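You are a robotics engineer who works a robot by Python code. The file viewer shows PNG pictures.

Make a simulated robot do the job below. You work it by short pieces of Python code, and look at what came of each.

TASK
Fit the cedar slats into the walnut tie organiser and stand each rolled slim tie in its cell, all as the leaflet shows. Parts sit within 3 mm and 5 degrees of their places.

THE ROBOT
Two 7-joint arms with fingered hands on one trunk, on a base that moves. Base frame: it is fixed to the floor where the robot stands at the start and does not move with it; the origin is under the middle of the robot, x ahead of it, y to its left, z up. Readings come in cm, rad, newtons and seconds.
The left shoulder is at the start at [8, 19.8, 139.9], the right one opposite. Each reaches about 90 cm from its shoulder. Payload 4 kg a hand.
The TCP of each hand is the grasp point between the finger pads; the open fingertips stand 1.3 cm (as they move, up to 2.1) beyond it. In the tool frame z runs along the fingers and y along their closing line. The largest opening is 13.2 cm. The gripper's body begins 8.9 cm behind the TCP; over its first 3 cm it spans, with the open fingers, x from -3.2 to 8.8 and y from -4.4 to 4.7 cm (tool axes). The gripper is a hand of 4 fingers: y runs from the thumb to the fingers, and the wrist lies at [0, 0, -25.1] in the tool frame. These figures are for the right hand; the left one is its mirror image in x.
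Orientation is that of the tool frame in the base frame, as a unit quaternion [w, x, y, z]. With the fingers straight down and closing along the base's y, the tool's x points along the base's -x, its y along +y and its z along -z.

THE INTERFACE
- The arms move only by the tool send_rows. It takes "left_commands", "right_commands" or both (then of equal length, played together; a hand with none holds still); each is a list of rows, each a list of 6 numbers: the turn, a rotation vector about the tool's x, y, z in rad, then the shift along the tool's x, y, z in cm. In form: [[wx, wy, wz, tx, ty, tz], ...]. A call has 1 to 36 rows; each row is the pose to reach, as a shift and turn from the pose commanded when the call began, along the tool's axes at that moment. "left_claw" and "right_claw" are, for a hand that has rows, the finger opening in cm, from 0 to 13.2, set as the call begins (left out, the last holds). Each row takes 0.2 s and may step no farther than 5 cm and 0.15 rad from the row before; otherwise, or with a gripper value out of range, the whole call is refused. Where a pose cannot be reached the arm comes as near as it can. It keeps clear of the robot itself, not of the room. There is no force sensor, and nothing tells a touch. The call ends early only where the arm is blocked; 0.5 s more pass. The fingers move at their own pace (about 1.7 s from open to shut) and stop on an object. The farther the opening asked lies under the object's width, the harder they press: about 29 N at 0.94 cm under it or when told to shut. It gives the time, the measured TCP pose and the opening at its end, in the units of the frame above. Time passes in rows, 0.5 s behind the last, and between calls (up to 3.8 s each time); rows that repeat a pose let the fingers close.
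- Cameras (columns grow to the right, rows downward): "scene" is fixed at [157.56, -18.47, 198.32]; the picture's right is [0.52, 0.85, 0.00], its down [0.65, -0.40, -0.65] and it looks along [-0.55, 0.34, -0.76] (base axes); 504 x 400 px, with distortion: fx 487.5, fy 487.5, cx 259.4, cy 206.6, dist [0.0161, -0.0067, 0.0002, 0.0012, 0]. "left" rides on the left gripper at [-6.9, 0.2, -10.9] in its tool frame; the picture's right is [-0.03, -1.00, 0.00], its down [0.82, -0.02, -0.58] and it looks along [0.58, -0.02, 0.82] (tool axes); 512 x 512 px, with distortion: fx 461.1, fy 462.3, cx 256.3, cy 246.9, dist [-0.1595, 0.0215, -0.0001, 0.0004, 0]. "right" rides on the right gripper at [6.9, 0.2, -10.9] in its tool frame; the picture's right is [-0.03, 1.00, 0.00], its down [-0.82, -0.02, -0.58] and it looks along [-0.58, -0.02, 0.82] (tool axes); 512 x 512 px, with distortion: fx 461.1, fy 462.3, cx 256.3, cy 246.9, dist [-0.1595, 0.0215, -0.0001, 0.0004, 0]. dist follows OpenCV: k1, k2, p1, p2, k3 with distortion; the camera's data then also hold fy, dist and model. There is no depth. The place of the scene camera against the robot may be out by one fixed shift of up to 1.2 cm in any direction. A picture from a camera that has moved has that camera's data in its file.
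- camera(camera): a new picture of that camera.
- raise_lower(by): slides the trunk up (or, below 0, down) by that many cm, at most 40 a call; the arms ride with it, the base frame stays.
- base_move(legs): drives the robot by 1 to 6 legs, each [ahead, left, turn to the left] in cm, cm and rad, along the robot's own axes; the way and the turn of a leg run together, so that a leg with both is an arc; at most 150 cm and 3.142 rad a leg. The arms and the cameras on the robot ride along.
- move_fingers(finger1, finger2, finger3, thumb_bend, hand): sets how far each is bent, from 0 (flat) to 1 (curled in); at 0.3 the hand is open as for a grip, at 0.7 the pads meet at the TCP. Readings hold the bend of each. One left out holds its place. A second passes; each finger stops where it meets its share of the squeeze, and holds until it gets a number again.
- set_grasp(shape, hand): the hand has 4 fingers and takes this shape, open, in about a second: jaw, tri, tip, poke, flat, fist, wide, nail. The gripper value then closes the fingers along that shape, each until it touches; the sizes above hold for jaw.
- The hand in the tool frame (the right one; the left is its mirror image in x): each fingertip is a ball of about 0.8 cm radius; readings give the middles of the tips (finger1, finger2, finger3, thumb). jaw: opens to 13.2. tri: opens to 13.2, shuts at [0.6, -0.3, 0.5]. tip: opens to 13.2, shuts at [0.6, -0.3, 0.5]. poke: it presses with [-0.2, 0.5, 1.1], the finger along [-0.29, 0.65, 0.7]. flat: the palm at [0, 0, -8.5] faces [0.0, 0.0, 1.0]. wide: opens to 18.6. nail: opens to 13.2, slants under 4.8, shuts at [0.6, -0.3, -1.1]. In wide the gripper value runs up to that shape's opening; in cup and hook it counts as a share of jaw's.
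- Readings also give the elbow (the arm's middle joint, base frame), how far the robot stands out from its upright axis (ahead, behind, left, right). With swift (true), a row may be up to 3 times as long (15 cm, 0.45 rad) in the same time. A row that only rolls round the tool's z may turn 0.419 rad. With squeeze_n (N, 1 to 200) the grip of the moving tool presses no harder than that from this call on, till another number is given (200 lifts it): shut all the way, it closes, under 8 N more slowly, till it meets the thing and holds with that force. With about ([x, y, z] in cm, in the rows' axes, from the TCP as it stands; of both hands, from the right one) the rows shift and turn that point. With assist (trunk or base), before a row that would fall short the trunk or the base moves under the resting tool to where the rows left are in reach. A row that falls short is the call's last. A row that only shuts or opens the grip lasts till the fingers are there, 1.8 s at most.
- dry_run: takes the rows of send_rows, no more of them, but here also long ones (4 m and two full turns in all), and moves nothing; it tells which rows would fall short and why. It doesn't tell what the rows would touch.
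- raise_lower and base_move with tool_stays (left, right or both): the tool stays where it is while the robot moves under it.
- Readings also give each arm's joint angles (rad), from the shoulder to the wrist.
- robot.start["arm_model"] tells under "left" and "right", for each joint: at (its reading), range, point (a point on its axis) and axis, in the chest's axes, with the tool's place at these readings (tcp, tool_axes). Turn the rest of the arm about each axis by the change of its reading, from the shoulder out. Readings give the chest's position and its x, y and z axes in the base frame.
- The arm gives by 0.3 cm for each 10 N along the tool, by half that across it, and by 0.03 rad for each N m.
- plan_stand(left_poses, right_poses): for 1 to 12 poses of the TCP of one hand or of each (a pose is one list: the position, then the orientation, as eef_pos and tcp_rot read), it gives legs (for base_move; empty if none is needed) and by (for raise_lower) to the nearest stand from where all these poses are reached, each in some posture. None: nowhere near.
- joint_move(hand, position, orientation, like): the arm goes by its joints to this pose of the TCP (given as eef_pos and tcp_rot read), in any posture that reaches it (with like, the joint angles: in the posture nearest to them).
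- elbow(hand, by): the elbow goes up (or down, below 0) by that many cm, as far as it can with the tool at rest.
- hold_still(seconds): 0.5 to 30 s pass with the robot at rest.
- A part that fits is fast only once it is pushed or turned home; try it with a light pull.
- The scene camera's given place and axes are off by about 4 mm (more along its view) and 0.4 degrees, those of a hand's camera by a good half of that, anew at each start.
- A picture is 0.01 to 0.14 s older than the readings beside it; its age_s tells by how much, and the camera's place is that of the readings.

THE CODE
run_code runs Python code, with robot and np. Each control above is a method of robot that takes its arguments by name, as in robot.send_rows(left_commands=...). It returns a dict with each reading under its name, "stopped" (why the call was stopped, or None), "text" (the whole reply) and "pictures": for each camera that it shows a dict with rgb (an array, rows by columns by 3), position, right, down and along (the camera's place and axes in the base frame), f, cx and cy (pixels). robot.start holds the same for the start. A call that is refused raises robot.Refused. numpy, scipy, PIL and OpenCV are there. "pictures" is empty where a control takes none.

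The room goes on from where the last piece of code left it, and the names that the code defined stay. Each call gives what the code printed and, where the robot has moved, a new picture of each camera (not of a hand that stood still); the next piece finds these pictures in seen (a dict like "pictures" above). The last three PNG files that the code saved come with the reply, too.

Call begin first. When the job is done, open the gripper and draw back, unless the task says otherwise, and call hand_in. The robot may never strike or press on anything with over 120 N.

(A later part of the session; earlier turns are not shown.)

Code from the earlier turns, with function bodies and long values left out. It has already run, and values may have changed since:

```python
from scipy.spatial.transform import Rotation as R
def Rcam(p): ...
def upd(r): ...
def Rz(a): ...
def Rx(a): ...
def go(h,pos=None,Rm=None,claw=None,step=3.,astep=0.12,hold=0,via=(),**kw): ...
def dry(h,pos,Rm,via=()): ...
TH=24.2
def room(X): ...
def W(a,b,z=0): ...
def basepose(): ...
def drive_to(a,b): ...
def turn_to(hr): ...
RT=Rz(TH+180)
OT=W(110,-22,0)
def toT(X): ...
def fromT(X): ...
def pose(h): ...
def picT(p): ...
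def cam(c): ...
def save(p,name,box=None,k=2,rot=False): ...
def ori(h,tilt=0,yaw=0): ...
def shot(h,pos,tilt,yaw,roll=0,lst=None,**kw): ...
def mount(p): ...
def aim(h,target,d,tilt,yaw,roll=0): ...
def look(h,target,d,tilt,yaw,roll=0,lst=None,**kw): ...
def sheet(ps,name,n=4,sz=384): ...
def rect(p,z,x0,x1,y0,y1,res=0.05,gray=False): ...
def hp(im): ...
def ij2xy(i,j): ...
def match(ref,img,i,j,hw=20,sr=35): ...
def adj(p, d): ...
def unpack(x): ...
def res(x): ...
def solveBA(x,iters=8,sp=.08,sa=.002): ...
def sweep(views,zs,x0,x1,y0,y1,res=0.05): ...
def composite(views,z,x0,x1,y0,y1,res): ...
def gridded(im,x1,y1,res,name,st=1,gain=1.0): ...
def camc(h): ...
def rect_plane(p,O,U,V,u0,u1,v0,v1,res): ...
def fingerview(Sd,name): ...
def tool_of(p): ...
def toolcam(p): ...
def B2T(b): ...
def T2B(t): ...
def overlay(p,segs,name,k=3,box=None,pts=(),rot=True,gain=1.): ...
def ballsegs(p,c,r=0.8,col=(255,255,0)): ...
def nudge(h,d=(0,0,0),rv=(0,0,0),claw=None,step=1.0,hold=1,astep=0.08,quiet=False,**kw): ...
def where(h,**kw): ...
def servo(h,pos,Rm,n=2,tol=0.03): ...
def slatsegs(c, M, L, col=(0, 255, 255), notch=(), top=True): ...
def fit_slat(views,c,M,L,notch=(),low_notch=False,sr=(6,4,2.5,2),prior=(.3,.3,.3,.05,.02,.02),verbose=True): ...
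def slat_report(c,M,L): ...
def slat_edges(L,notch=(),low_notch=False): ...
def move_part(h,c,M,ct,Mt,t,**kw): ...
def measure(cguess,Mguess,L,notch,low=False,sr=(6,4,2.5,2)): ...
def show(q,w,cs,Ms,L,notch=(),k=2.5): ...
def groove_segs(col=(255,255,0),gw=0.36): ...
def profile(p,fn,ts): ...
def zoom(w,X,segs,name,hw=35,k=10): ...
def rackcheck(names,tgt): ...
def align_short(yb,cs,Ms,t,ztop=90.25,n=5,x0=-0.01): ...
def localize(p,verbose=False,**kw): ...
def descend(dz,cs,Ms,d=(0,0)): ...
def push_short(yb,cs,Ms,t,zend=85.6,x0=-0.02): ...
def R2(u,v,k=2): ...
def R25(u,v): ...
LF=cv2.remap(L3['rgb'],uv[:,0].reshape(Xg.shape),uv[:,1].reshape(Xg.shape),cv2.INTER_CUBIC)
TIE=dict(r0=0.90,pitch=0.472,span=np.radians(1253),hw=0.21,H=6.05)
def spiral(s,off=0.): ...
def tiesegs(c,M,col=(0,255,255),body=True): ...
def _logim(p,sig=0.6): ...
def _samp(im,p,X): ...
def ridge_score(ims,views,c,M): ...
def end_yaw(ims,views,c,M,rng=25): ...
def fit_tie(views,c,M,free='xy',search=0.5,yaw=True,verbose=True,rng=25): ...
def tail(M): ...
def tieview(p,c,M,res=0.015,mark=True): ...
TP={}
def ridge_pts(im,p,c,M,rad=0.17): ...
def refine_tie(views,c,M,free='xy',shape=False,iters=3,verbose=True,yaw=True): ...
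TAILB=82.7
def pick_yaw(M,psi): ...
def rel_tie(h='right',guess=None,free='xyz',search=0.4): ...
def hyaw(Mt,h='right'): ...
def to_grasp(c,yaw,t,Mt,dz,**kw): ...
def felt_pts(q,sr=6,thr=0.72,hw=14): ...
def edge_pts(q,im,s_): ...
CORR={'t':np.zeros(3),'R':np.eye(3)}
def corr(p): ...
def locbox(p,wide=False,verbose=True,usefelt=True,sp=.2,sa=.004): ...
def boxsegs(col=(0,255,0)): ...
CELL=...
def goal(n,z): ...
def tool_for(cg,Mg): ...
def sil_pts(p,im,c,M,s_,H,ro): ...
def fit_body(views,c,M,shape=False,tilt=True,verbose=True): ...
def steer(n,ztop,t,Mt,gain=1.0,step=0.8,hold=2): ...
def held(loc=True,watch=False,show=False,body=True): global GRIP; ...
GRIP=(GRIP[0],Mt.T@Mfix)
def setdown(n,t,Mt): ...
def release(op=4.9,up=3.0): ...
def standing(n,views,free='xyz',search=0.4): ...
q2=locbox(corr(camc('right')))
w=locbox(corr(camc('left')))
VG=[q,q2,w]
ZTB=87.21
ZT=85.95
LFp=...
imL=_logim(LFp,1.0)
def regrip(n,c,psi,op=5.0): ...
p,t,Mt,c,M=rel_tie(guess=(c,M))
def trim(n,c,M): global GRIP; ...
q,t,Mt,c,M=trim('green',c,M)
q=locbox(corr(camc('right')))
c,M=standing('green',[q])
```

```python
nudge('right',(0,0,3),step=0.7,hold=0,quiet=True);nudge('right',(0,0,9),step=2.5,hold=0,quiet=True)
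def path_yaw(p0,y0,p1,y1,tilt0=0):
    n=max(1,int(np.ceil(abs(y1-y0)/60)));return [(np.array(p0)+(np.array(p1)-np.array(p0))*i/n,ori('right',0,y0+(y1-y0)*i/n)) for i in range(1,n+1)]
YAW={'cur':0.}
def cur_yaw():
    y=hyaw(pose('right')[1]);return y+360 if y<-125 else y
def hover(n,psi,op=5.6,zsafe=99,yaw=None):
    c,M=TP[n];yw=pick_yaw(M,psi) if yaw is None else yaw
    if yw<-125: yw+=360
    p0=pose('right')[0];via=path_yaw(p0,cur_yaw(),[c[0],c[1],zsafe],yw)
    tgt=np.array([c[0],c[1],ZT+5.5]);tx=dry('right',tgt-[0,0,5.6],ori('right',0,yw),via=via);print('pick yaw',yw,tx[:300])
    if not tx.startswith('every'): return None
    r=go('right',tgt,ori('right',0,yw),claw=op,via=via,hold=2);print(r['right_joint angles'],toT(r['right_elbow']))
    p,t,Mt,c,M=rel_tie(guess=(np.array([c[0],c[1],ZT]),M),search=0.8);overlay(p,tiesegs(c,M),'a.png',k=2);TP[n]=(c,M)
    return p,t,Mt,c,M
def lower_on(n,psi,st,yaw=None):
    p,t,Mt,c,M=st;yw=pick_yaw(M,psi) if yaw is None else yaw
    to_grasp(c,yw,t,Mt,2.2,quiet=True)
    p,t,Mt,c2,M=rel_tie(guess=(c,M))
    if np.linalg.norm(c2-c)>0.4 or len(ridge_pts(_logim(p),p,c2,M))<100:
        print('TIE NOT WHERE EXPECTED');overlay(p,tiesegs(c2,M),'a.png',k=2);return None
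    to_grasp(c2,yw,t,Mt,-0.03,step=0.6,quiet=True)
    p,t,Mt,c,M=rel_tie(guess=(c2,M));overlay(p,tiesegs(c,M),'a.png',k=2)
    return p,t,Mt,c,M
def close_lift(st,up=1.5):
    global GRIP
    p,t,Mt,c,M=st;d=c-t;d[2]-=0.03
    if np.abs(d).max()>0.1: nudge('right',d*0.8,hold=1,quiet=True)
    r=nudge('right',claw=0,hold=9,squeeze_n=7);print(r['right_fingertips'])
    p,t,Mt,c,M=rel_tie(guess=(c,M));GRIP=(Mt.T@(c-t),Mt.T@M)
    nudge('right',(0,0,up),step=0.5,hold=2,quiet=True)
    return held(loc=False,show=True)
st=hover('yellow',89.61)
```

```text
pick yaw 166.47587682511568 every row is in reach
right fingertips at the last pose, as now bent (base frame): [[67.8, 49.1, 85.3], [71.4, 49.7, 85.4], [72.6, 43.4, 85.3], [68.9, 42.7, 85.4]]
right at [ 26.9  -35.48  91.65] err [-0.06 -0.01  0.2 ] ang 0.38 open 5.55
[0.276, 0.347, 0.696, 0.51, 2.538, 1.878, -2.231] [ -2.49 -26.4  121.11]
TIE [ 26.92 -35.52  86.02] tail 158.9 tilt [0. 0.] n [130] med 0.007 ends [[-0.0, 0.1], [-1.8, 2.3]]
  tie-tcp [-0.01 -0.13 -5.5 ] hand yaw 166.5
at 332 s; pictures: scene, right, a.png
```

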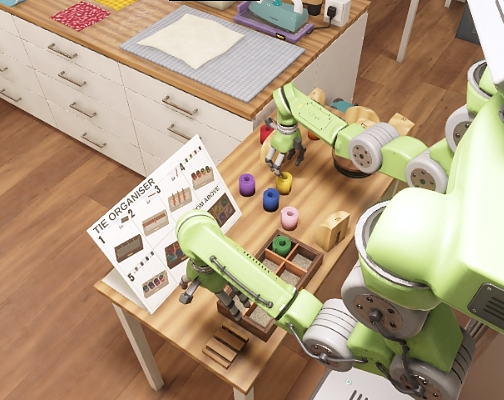

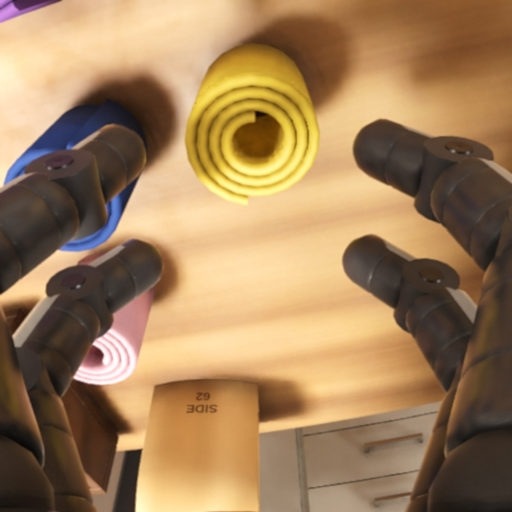

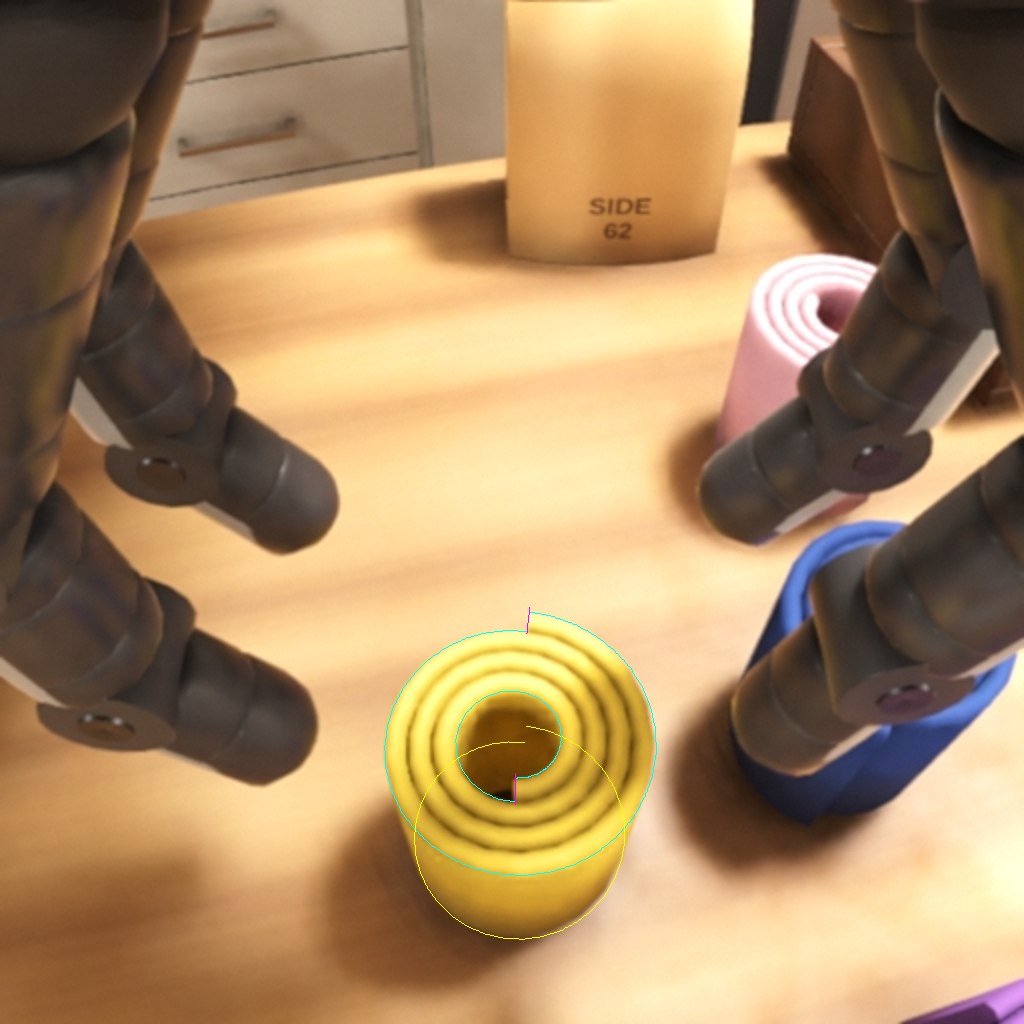

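```python
st=lower_on('yellow',89.61,st)
if st: q,t,Mt,c,M=close_lift(st)
```

```text
TIE [ 26.83 -35.62  86.02] tail 158.3 tilt [0. 0.] n [130] med 0.006 ends [[-0.0, 0.2], [-0.1, 1.5]]
  tie-tcp [-0.05 -0.07 -2.16] hand yaw 166.4
TIE [ 26.76 -35.56  85.88] tail 158.7 tilt [0. 0.] n [130] med 0.009 ends [[-0.0, 0.2], [0.1, 1.3]]
  tie-tcp [-0.03 -0.11  0.04] hand yaw 166.2
right now [ 26.9  -35.59  85.92] open 3.82
[[1.82, 2.54, 0.62], [-1.85, 2.69, 0.46], [-1.83, -2.63, 0.38], [1.94, -2.56, 0.53]]
TIE [ 26.84 -35.35  86.07] tail 158.2 tilt [0. 0.] n [130] med 0.009 ends [[-0.0, 0.2], [0.5, 1.3]]
  tie-tcp [-0.05  0.03  0.1 ] hand yaw 166.1
BODY tilt [0.1 0.4] foot [ 16.93 -33.24  81.65] n [80] med 0.18 H 5.88 ro 0.2
  top [ 16.94 -33.2   87.53] foot [ 16.93 -33.24  81.65] tail(box) 158.6 grip [-0.05 -0.02 -0.1 ] hand tilt [-0.01  0.16]
at 340 s; pictures: scene, right, a.png
```

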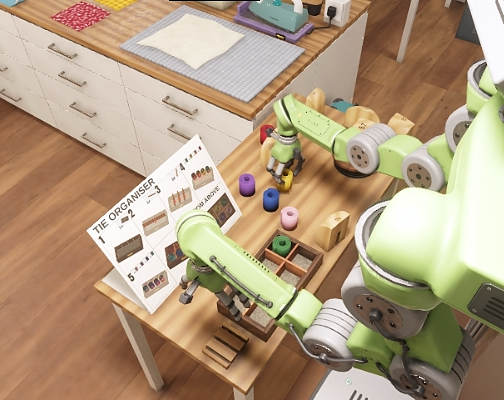

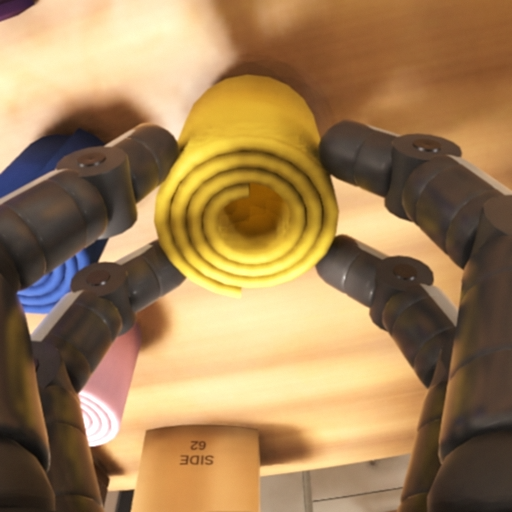

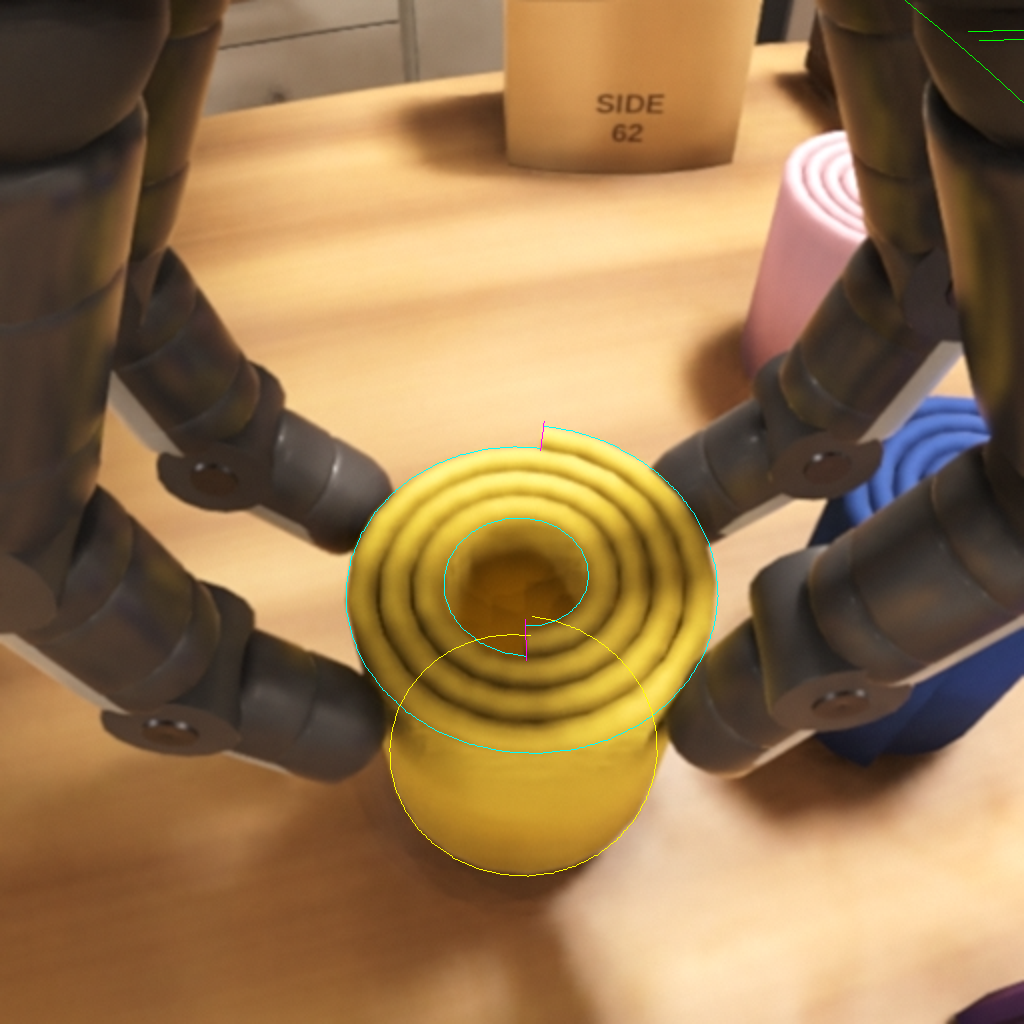

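```python
def carry(n,zc=99):
    p0,M0_=pose('right');y0=cur_yaw()
    tt,MM=tool_for(*goal(n,95.0));tt=CORR['R'].T@(tt-CORR['t']);MM=CORR['R'].T@MM;y1=hyaw(MM);y1=y1+360 if y1<-125 else y1
    up=np.array([p0[0],p0[1],max(zc,p0[2])])
    via=[(up,M0_)]+path_yaw(up,y0,[tt[0],tt[1],zc],y1)[:-1]+[(np.array([tt[0],tt[1],zc]),MM)]
    tx=dry('right',tt-[0,0,8],MM,via=via);print('place yaw',y1,tx[:300])
    if not tx.startswith('every'): return False
    r=go('right',tt,MM,via=via,step=2.5,hold=2);print(r['right_joint angles']);return True
def align(n):
    q,t,Mt,c,M=held()
    steer(n,92.1,t,Mt)
    q,t,Mt,c,M=held()
    e=T2B(c-M[:,2]*TIE['H'])[:2]-CELL[n]
    if np.abs(e).max()>0.12:
        steer(n,92.0,t,Mt,gain=0.8);q,t,Mt,c,M=held()
    overlay(q,boxsegs()+tiesegs(c,M),'a.png',k=2)
    return q,t,Mt,c,M
if carry('yellow'):
    q,t,Mt,c,M=align('yellow');w=locbox(corr(camc('left')));overlay(w,boxsegs()+tiesegs(c,M),'b.png',k=2)
```

```text
place yaw 90.2411824739598 every row is in reach
right fingertips at the last pose, as now bent (base frame): [[96.4, 27.3, 86.4], [98.0, 24.1, 86.4], [93.1, 21.8, 86.5], [91.7, 25.2, 86.5]]
right at [13.25 -5.53 95.06] err [-0.13  0.02  0.16] ang 0.39 open 3.76
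[-0.396, -0.229, 0.869, 1.243, 2.232, 2.391, -0.531]
 loc right felt 30 edges 272 med 0.46 shift [ 0.09 -0.31 -0.08] rot [ 0.16  0.06 -0.08]
BODY tilt [-0.3 -0.5] foot [ 3.43 -3.41 89.28] n [77] med 0.33 H 5.88 ro 0.2
  top [ 3.4  -3.46 95.16] foot [ 3.43 -3.41 89.28] tail(box) 82.4 grip [-0.04 -0.03 -0.1 ] hand tilt [ 0.39 -0.03]
 loc right felt 23 edges 247 med 0.28 shift [ 0.07 -0.2  -0.03] rot [0.1  0.07 0.02]
BODY tilt [-0.1 -0.3] foot [ 3.47 -3.33 86.14] n [76] med 0.21 H 5.88 ro 0.2
  top [ 3.45 -3.36 92.02] foot [ 3.47 -3.33 86.14] tail(box) 83.6 grip [-0.03 -0.03 -0.11] hand tilt [ 0.25 -0.14]
 loc left felt 52 edges 429 med 0.18 shift [-0.14  0.16 -0.06] rot [-0.16 -0.13  0.05]
at 347 s; pictures: scene, right, a.png, b.png
```

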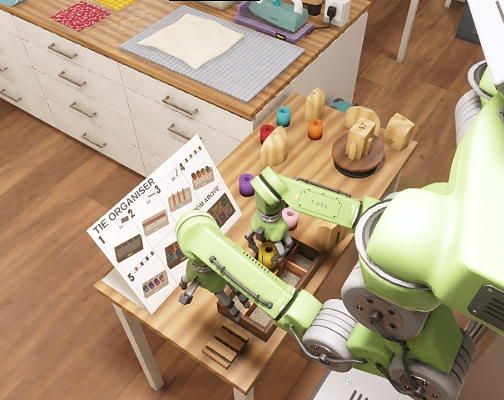

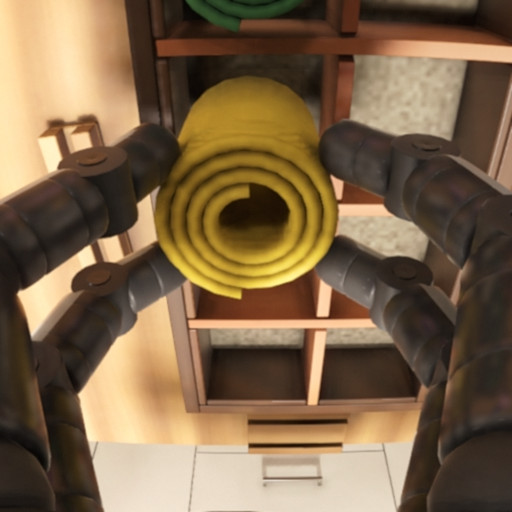

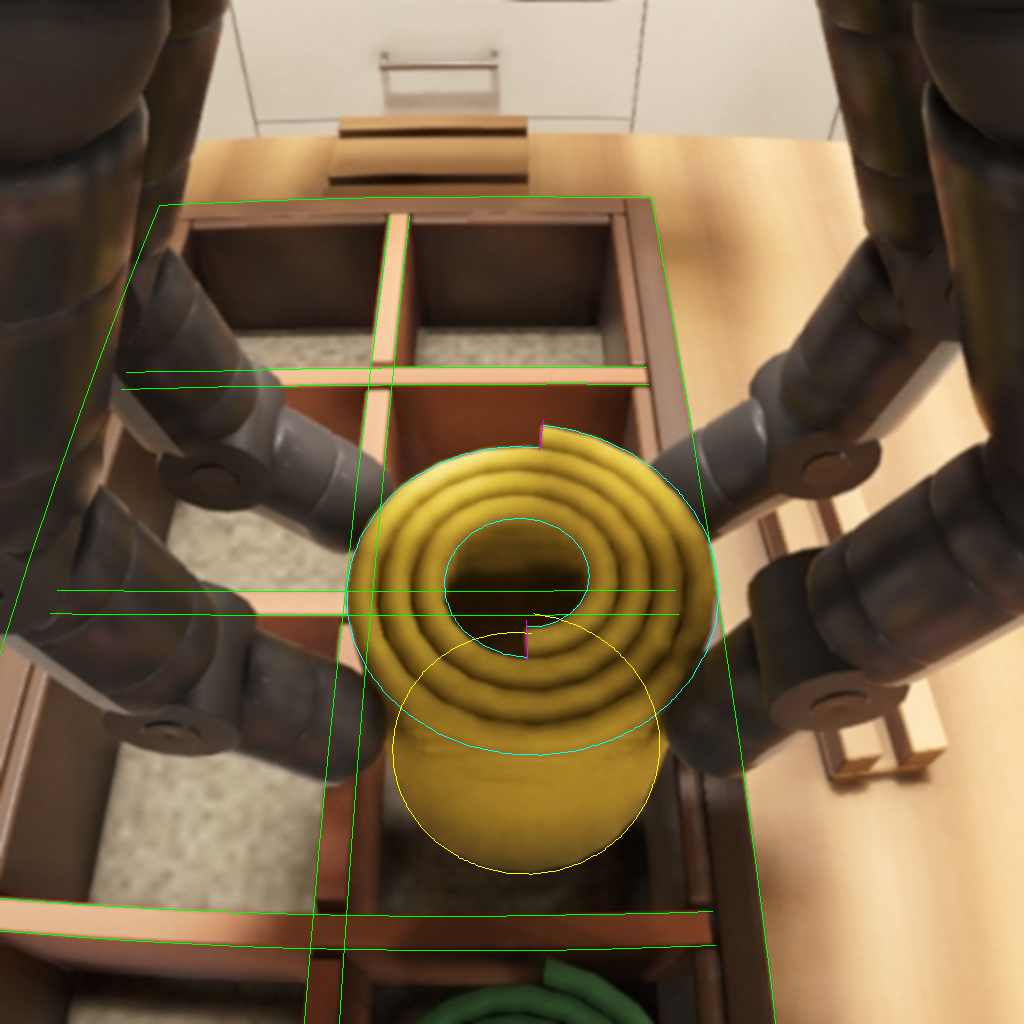

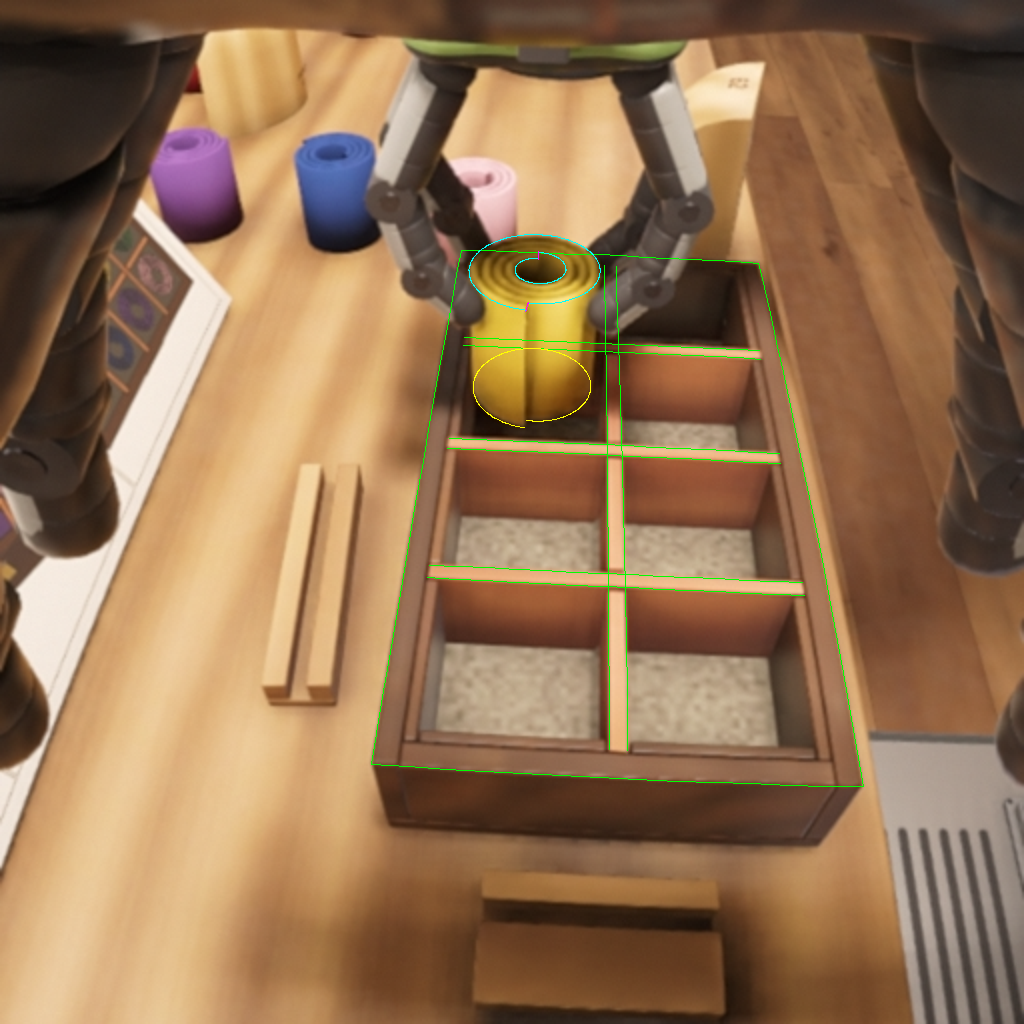

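```python
def setdown(n,t,Mt):
    steer(n,89.3,t,Mt,gain=0.7,step=0.7)
    q,t,Mt,c,M=held(body=False)
    steer(n,ZTB+0.25,t,Mt,gain=0.7,step=0.5)
    for i in range(4):
        q,t,Mt,c,M=held(body=False)
        e=T2B(c-M[:,2]*TIE['H'])[:2]-CELL[n]
        if np.abs(e).max()<0.07 and c[2]<ZTB+0.4: break
        steer(n,ZTB+0.2,t,Mt,gain=0.6)
    nudge('right',(0,0,ZTB-0.1-c[2]),step=0.12,hold=2,quiet=True)
    q,t,Mt,c,M=held(body=False,show=True)
    if c[2]>ZTB+0.04:
        nudge('right',(0,0,-0.12),hold=2,quiet=True);q,t,Mt,c,M=held(body=False,show=True)
    return q,t,Mt,c,M
def finish(n,op=4.8):
    nudge('right',claw=op,hold=4,quiet=True)
    q=locbox(corr(camc('right')));c,M=standing(n,[q])
    nudge('right',(0,0,2.5),step=0.6,hold=1,quiet=True)
    q2=locbox(corr(camc('right')));c,M=standing(n,[q2]);overlay(q2,boxsegs()+tiesegs(*goal(n,ZTB),body=False),'a.png',k=2)
    return c,M
q,t,Mt,c,M=setdown('yellow',t,Mt)
c,M=finish('yellow')
```

```text
loc right felt 9 edges 276 med 0.27 shift [-0.02 -0.15  0.1 ] rot [ 0.1   0.11 -0.01]
  top [ 3.36 -3.4  89.38] foot [ 3.38 -3.43 83.5 ] tail(box) 82.9 grip [-0.04 -0.02 -0.1 ] hand tilt [ 0.28 -0.7 ]
 loc right felt 5 edges 216 med 0.27 shift [ 0.1  -0.11  0.06] rot [ 0.04  0.11 -0.  ]
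  top [ 3.56 -3.4  87.4 ] foot [ 3.57 -3.42 81.52] tail(box) 82.2 grip [-0.04 -0.02 -0.1 ] hand tilt [ 0.2  -0.76]
 loc right felt 5 edges 221 med 0.26 shift [ 0.04 -0.27 -0.02] rot [ 0.1   0.08 -0.02]
  top [ 3.33 -3.45 87.43] foot [ 3.31 -3.43 81.55] tail(box) 82.1 grip [-0.04 -0.02 -0.1 ] hand tilt [-0.05 -0.31]
 loc right felt 4 edges 239 med 0.19 shift [-0.05 -0.11 -0.02] rot [0.   0.07 0.03]
  top [ 3.38 -3.33 87.37] foot [ 3.35 -3.31 81.49] tail(box) 82.6 grip [-0.04 -0.02 -0.1 ] hand tilt [-0.15 -0.37]
 loc right felt 4 edges 238 med 0.2 shift [ 0.01 -0.19  0.08] rot [0.07 0.08 0.02]
  top [ 3.38 -3.38 87.42] foot [ 3.39 -3.38 81.54] tail(box) 82.6 grip [-0.04 -0.02 -0.1 ] hand tilt [ 0.21 -0.47]
 loc right felt 7 edges 234 med 0.19 shift [ 0.08 -0.17  0.03] rot [ 0.05  0.12 -0.03]
  top [ 3.44 -3.42 87.19] foot [ 3.45 -3.43 81.31] tail(box) 82.6 grip [-0.04 -0.03 -0.12] hand tilt [ 0.19 -0.51]
 loc right felt 5 edges 245 med 0.36 shift [ 0.12 -0.16 -0.03] rot [ 0.12  0.18 -0.08]
yellow off [ 0.09 -0.02] z 87.16 tail err -0.4
 loc right felt 13 edges 298 med 0.21 shift [ 0.07 -0.22 -0.09] rot [-0.01 -0.05 -0.11]
yellow off [ 0.05 -0.04] z 87.21 tail err -0.1
at 356 s; pictures: scene, right, a.png
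```

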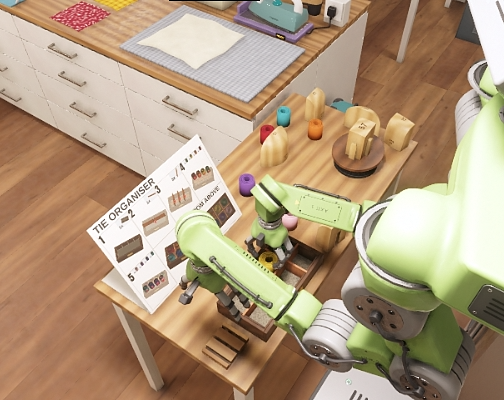

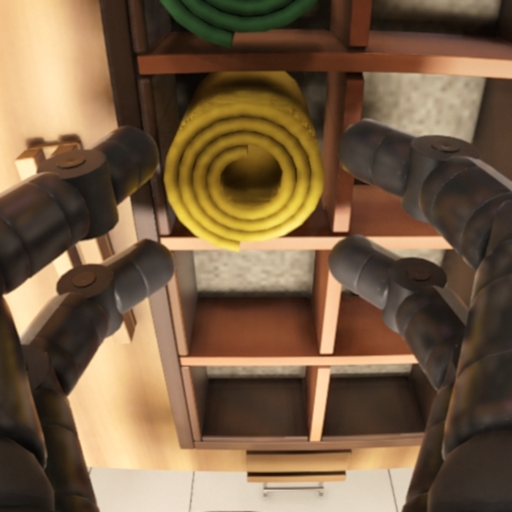

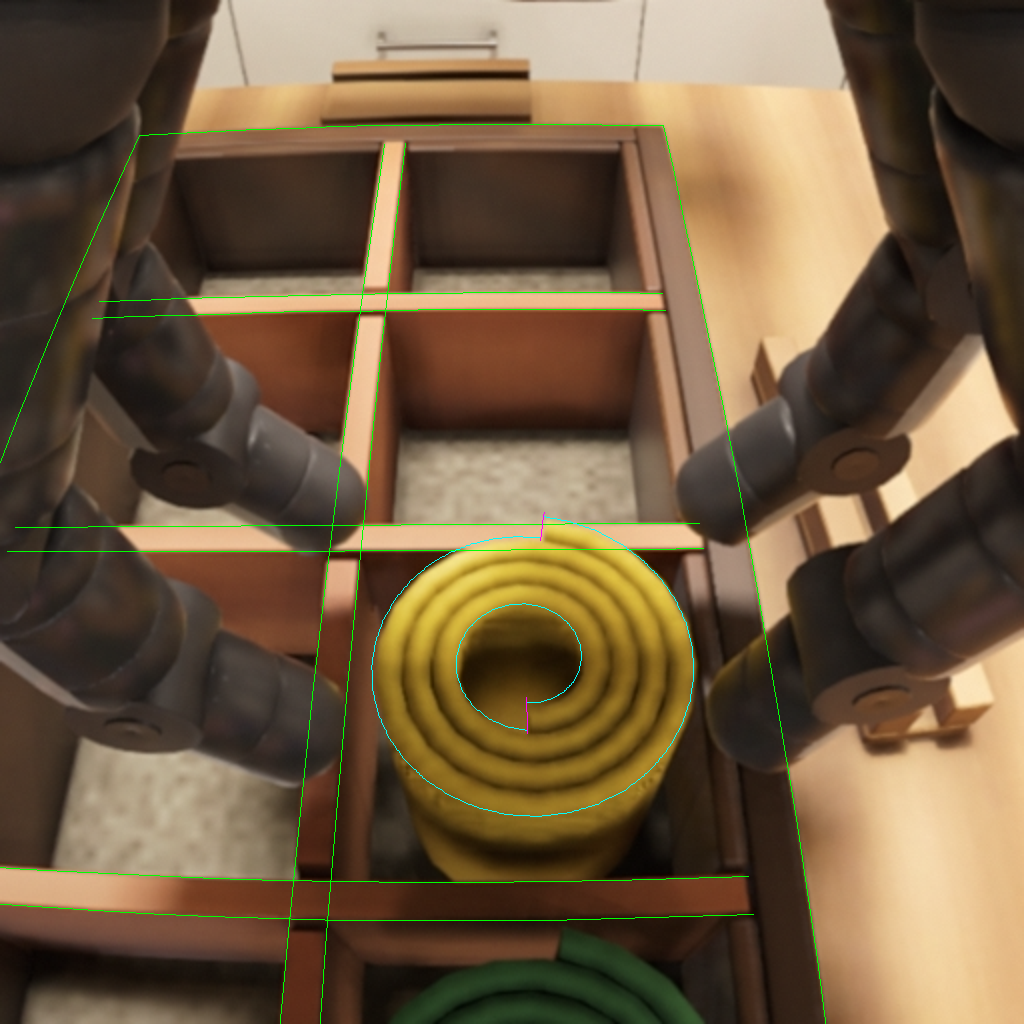

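```python
nudge('right',(0,0,6),step=2,hold=0,quiet=True)
r=go('right',[13,-18,106],ori('right',0,30))
r=go('left',[13,30,105],ori('left',0,-20))
def baseT():
    p,h=basepose();return toT(p),(np.degrees(h)-TH-180+180)%360-180
def driveT(x,y):
    p,h=basepose();d=Rz(-np.degrees(h))@(fromT([x,y,0])-p);r=upd(robot.base_move(legs=[[float(d[0]),float(d[1]),0.]]));print('base',baseT());return r
def turnT(a):
    r=upd(robot.base_move(legs=[[0.,0.,float(np.radians(a-baseT()[1]))]]));print('base',baseT());return r
print(baseT(),r['chest position'])
driveT(-31,-24);turnT(25)
```

```text
right at [ 13.03 -18.17 105.82] err [ 0.03 -0.17 -0.18] ang 0.23 open 4.82
left at [ 13.09  29.85 104.8 ] err [ 0.09 -0.15 -0.2 ] ang 0.55 open 13.12
(array([-31.02,   0.09,   0.  ]), np.float64(-1.1904358658455294)) [137.5, 37.58, 142.07]
base (array([-30.87, -23.93,   0.  ]), np.float64(-1.0758443068193628))
base (array([-30.84, -23.72,   0.  ]), np.float64(24.592664915041496))
at 366 s; pictures: scene, right, left
```

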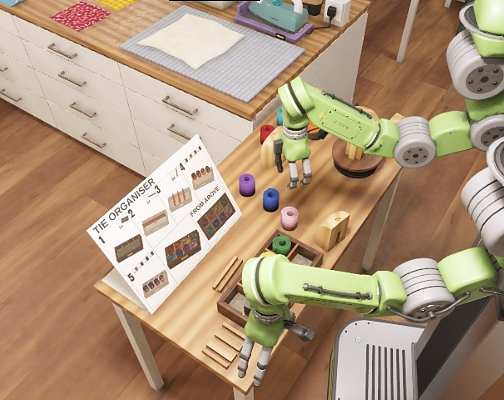

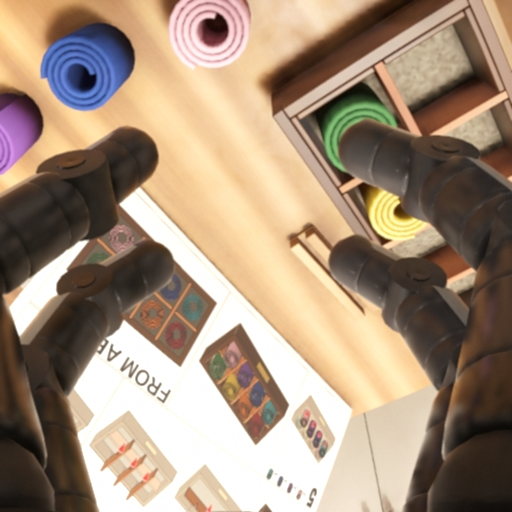

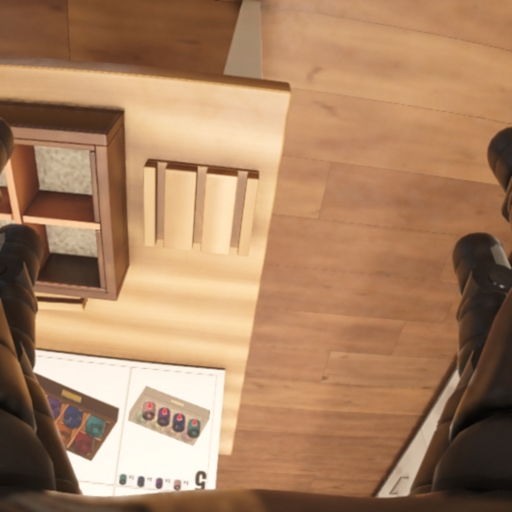

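```python
driveT(-21,-24)
def reregister(views):
    global RT,OT
    dts=[];das=[]
    for p in views:
        q=locbox(p,wide=True,sa=.012);dR=Rcam(q).T@Rcam(p);a=np.arctan2(dR[1,0]-dR[0,1],dR[0,0]+dR[1,1]);das.append(a);dts.append((p['position'],q['position']))
    a=np.mean(das);Rc=Rz(np.degrees(a));tc=np.mean([b-Rc@a_ for a_,b in dts],0);print('frame corr yaw',np.degrees(a),'shift',tc,'spread',np.std([b-Rc@a_ for a_,b in dts],0))
    tc[2]=0
    # new T = Rc@oldT+tc
    RT=RT@Rc.T;OT=OT-RT@tc
r=go('right',[9,-8,99],ori('right',-15,30),claw=13.2,hold=4)
v1=camc('right');overlay(v1,boxsegs(),'a.png',k=2)
r=go('right',[12,-6,99],ori('right',-15,85),hold=2)
v2=camc('right')
reregister([v1,v2])
v=camc('right');q=locbox(v);overlay(v,boxsegs(),'b.png',k=2)
for n in('green','yellow'): standing(n,[locbox(v1,wide=True,sa=.012,verbose=False)])
```

```text
base (array([-20.97, -24.03,   0.  ]), np.float64(24.707256474067663))
right at [ 8.57 -7.84 99.24] err [-0.43  0.16  0.24] ang 0.51 open 13.17
right at [12.18 -5.96 98.91] err [ 0.18  0.04 -0.09] ang 0.12 open 13.17
 loc right felt 93 edges 428 med 0.19 shift [ 0.04 -0.04 -0.01] rot [ 0.03  0.1  -0.07]
 loc right felt 100 edges 432 med 0.24 shift [ 0.02 -0.27 -0.09] rot [ 0.03  0.07 -0.13]
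frame corr yaw -0.10437532288555623 shift [ 0.04 -0.14 -0.05] spread [0.01 0.11 0.04]
 loc right felt 100 edges 413 med 0.23 shift [-0.01 -0.11 -0.09] rot [ 0.03  0.07 -0.03]
green off [-0.   -0.06] z 87.2 tail err -1.5
yellow off [ 0.04 -0.01] z 87.21 tail err 0.6
at 372 s; pictures: scene, right, left, a.png, b.png
```

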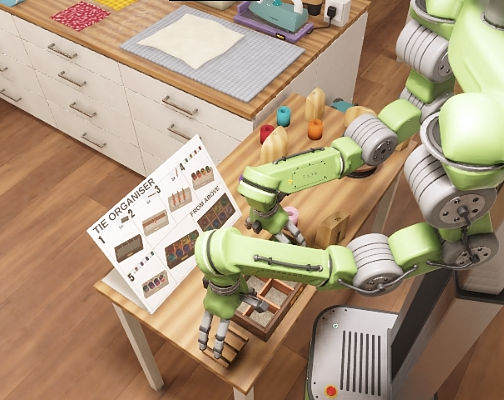

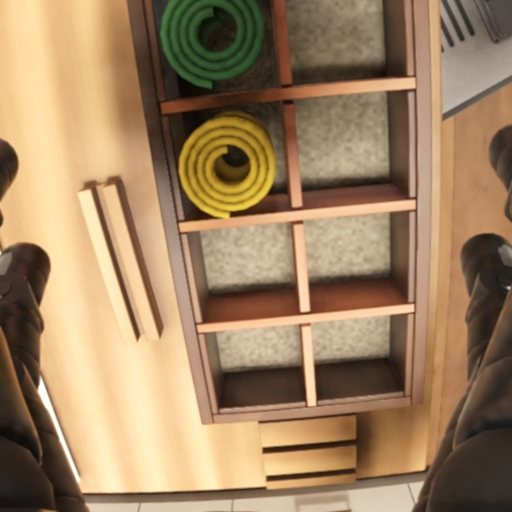

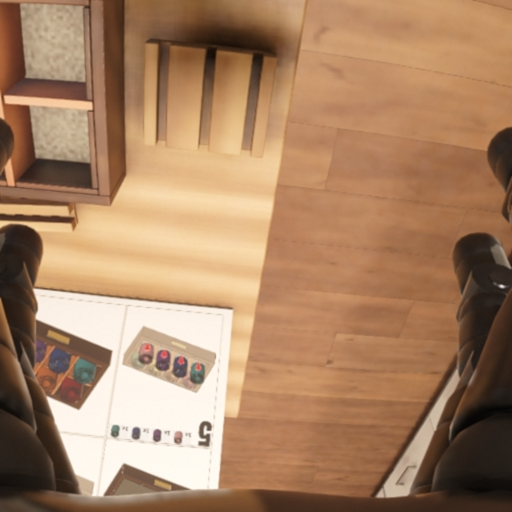

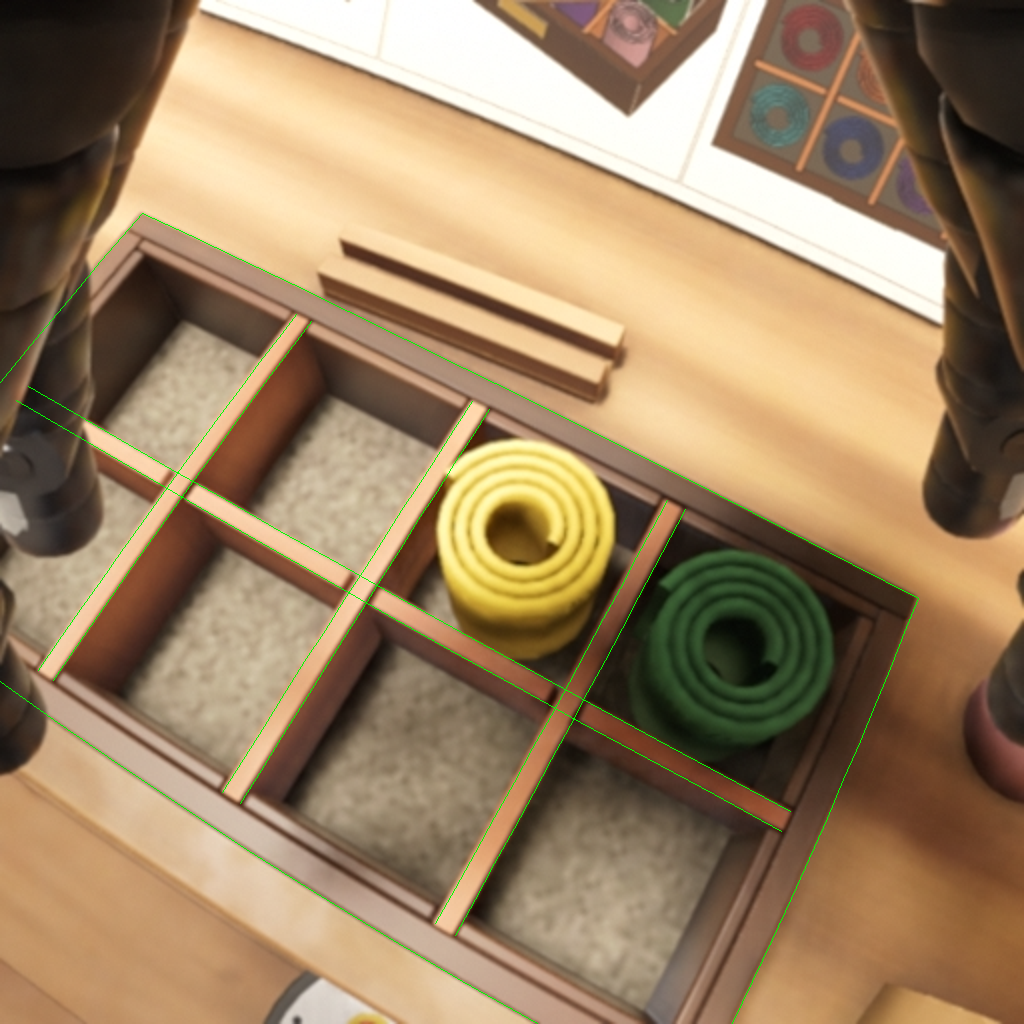

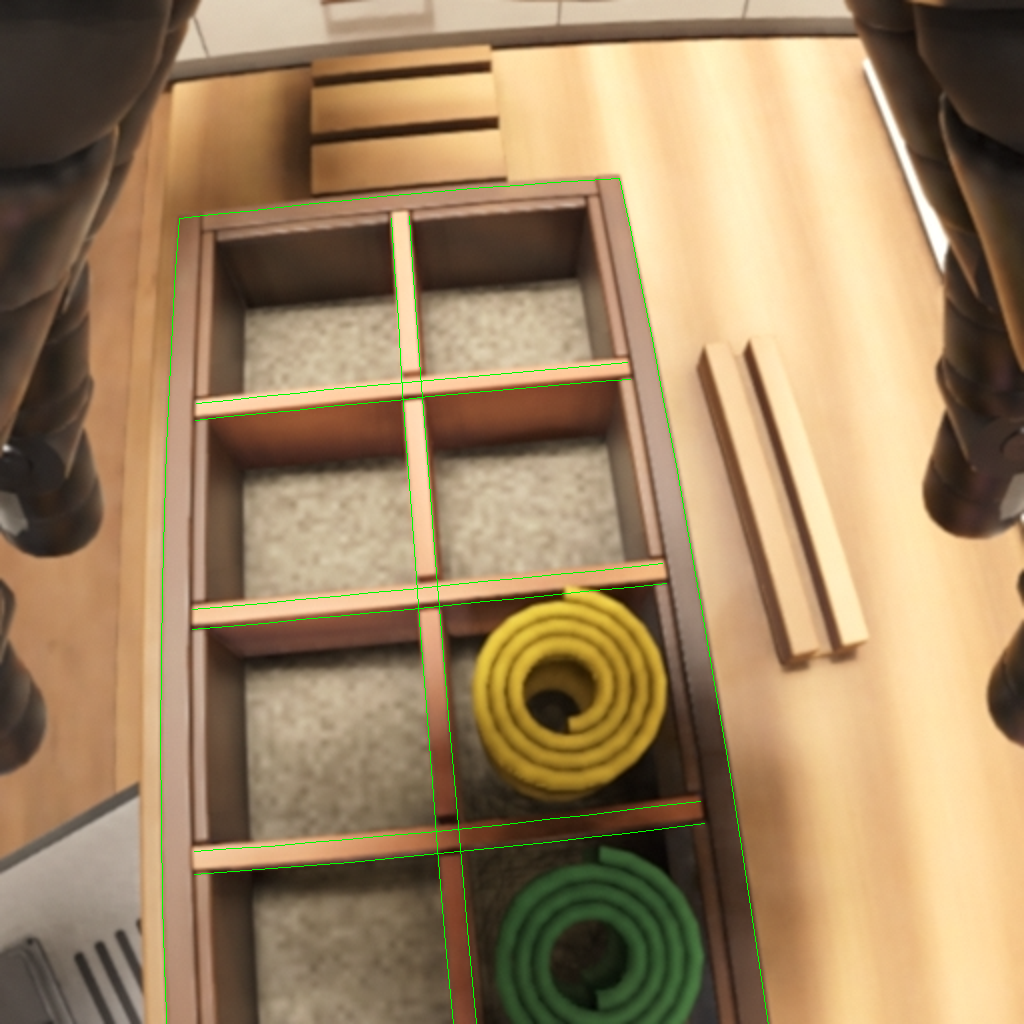

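```python
VF=[]
via=[(np.array([18,-25,105]),ori('right',0,40))]
for pos,tl,yw in [([36,-57,104],-12,0),([43,-54,104],-8,-70),([42,-53,104],-8,75)]:
    tx=dry('right',pos,ori('right',tl,yw),via=via);print(tx[:250])
    if tx.startswith('every'):
        r=go('right',pos,ori('right',tl,yw),via=via,hold=1);print(r['right_joint angles'],toT(r['right_elbow']),r['chest position'][2]);VF.append(camc('right'));via=[]
for p,n in zip(VF,'abc'): save(p,n+'.png',rot=True)
```

```text
right hand would fall short: row 4, 5, 6, 7, 8 (row 4: the arm would meet the robot's body; short by 1.9 cm and 0.035 rad; another posture of the arm reaches the last pose; with assist the robot looks for a place from which the rows are in reach)
rig
right hand would fall short: row 5, 6, 7, 8, 9, 10 (row 5: the arm would meet the robot's body; short by 5.4 cm and 0.279 rad; another posture of the arm reaches the last pose; with assist the robot looks for a place from which the rows are in reach)
right hand would fall short: row 4, 5, 6, 7, 8 (row 4: the arm would meet the robot's body; short by 1.0 cm and 0.017 rad; another posture of the arm reaches the last pose; with assist the robot looks for a place from which the rows are in reach)
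rig
at 372 s; pictures: scene
```

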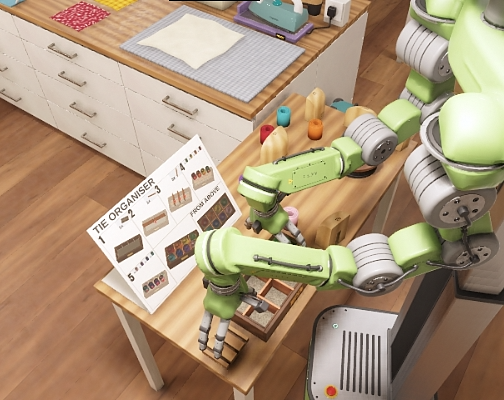

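```python
via=[(np.array([20,-10,103]),ori('right',0,60)),(np.array([30,-26,104]),ori('right',0,30))]
for pos,tl,yw in [([37,-57,104],-12,0),([43,-54,104],-8,-70),([42,-53,104],-8,75)]:
    tx=dry('right',pos,ori('right',tl,yw),via=via);print(tx[:250])
    if tx.startswith('every'):
        r=go('right',pos,ori('right',tl,yw),via=via,hold=1);print(r['right_joint angles'],toT(r['right_elbow']),r['chest position'][2]);VF.append(camc('right'));via=[]
for p,n in zip(VF,'abc'): save(p,n+'.png',rot=True)
```

```text
every row is in reach
right fingertips at the last pose, as now bent (base frame): [[57.0, 55.8, 103.7], [53.8, 54.4, 103.0], [47.7, 67.9, 103.0], [51.0, 69.3, 103.7]]
right at [ 37.03 -57.24 103.7 ] err [ 0.03 -0.24 -0.3 ] ang 0.35 open 13.17
[0.799, 0.213, 1.121, 0.461, 1.962, 2.642, 0.073] [ 13.39 -46.21 125.46] 142.06
every row is in reach
right fingertips at the last pose, as now bent (base frame): [[44.1, 49.9, 103.9], [41.7, 52.5, 103.4], [52.3, 62.8, 103.4], [54.8, 60.2, 103.9]]
right at [ 43.06 -53.94 104.14] err [0.06 0.06 0.14] ang 0.26 open 13.17
[0.787, 0.442, 0.569, 0.946, 2.023, 2.803, 1.244] [ 15.98 -46.9  121.1 ] 142.07
every row is in reach
right fingertips at the last pose, as now bent (base frame): [[56.5, 59.0, 103.7], [57.1, 55.5, 103.2], [42.5, 53.2, 103.3], [41.9, 56.7, 103.8]]
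right at [ 41.86 -52.89 104.24] err [-0.14  0.11  0.24] ang 0.29 open 13.17
[0.651, 0.119, 1.166, 0.567, 2.117, 2.358, -0.88] [ 13.12 -43.14 124.27] 142.07
at 386 s; pictures: scene, right, a.png, b.png, c.png
```

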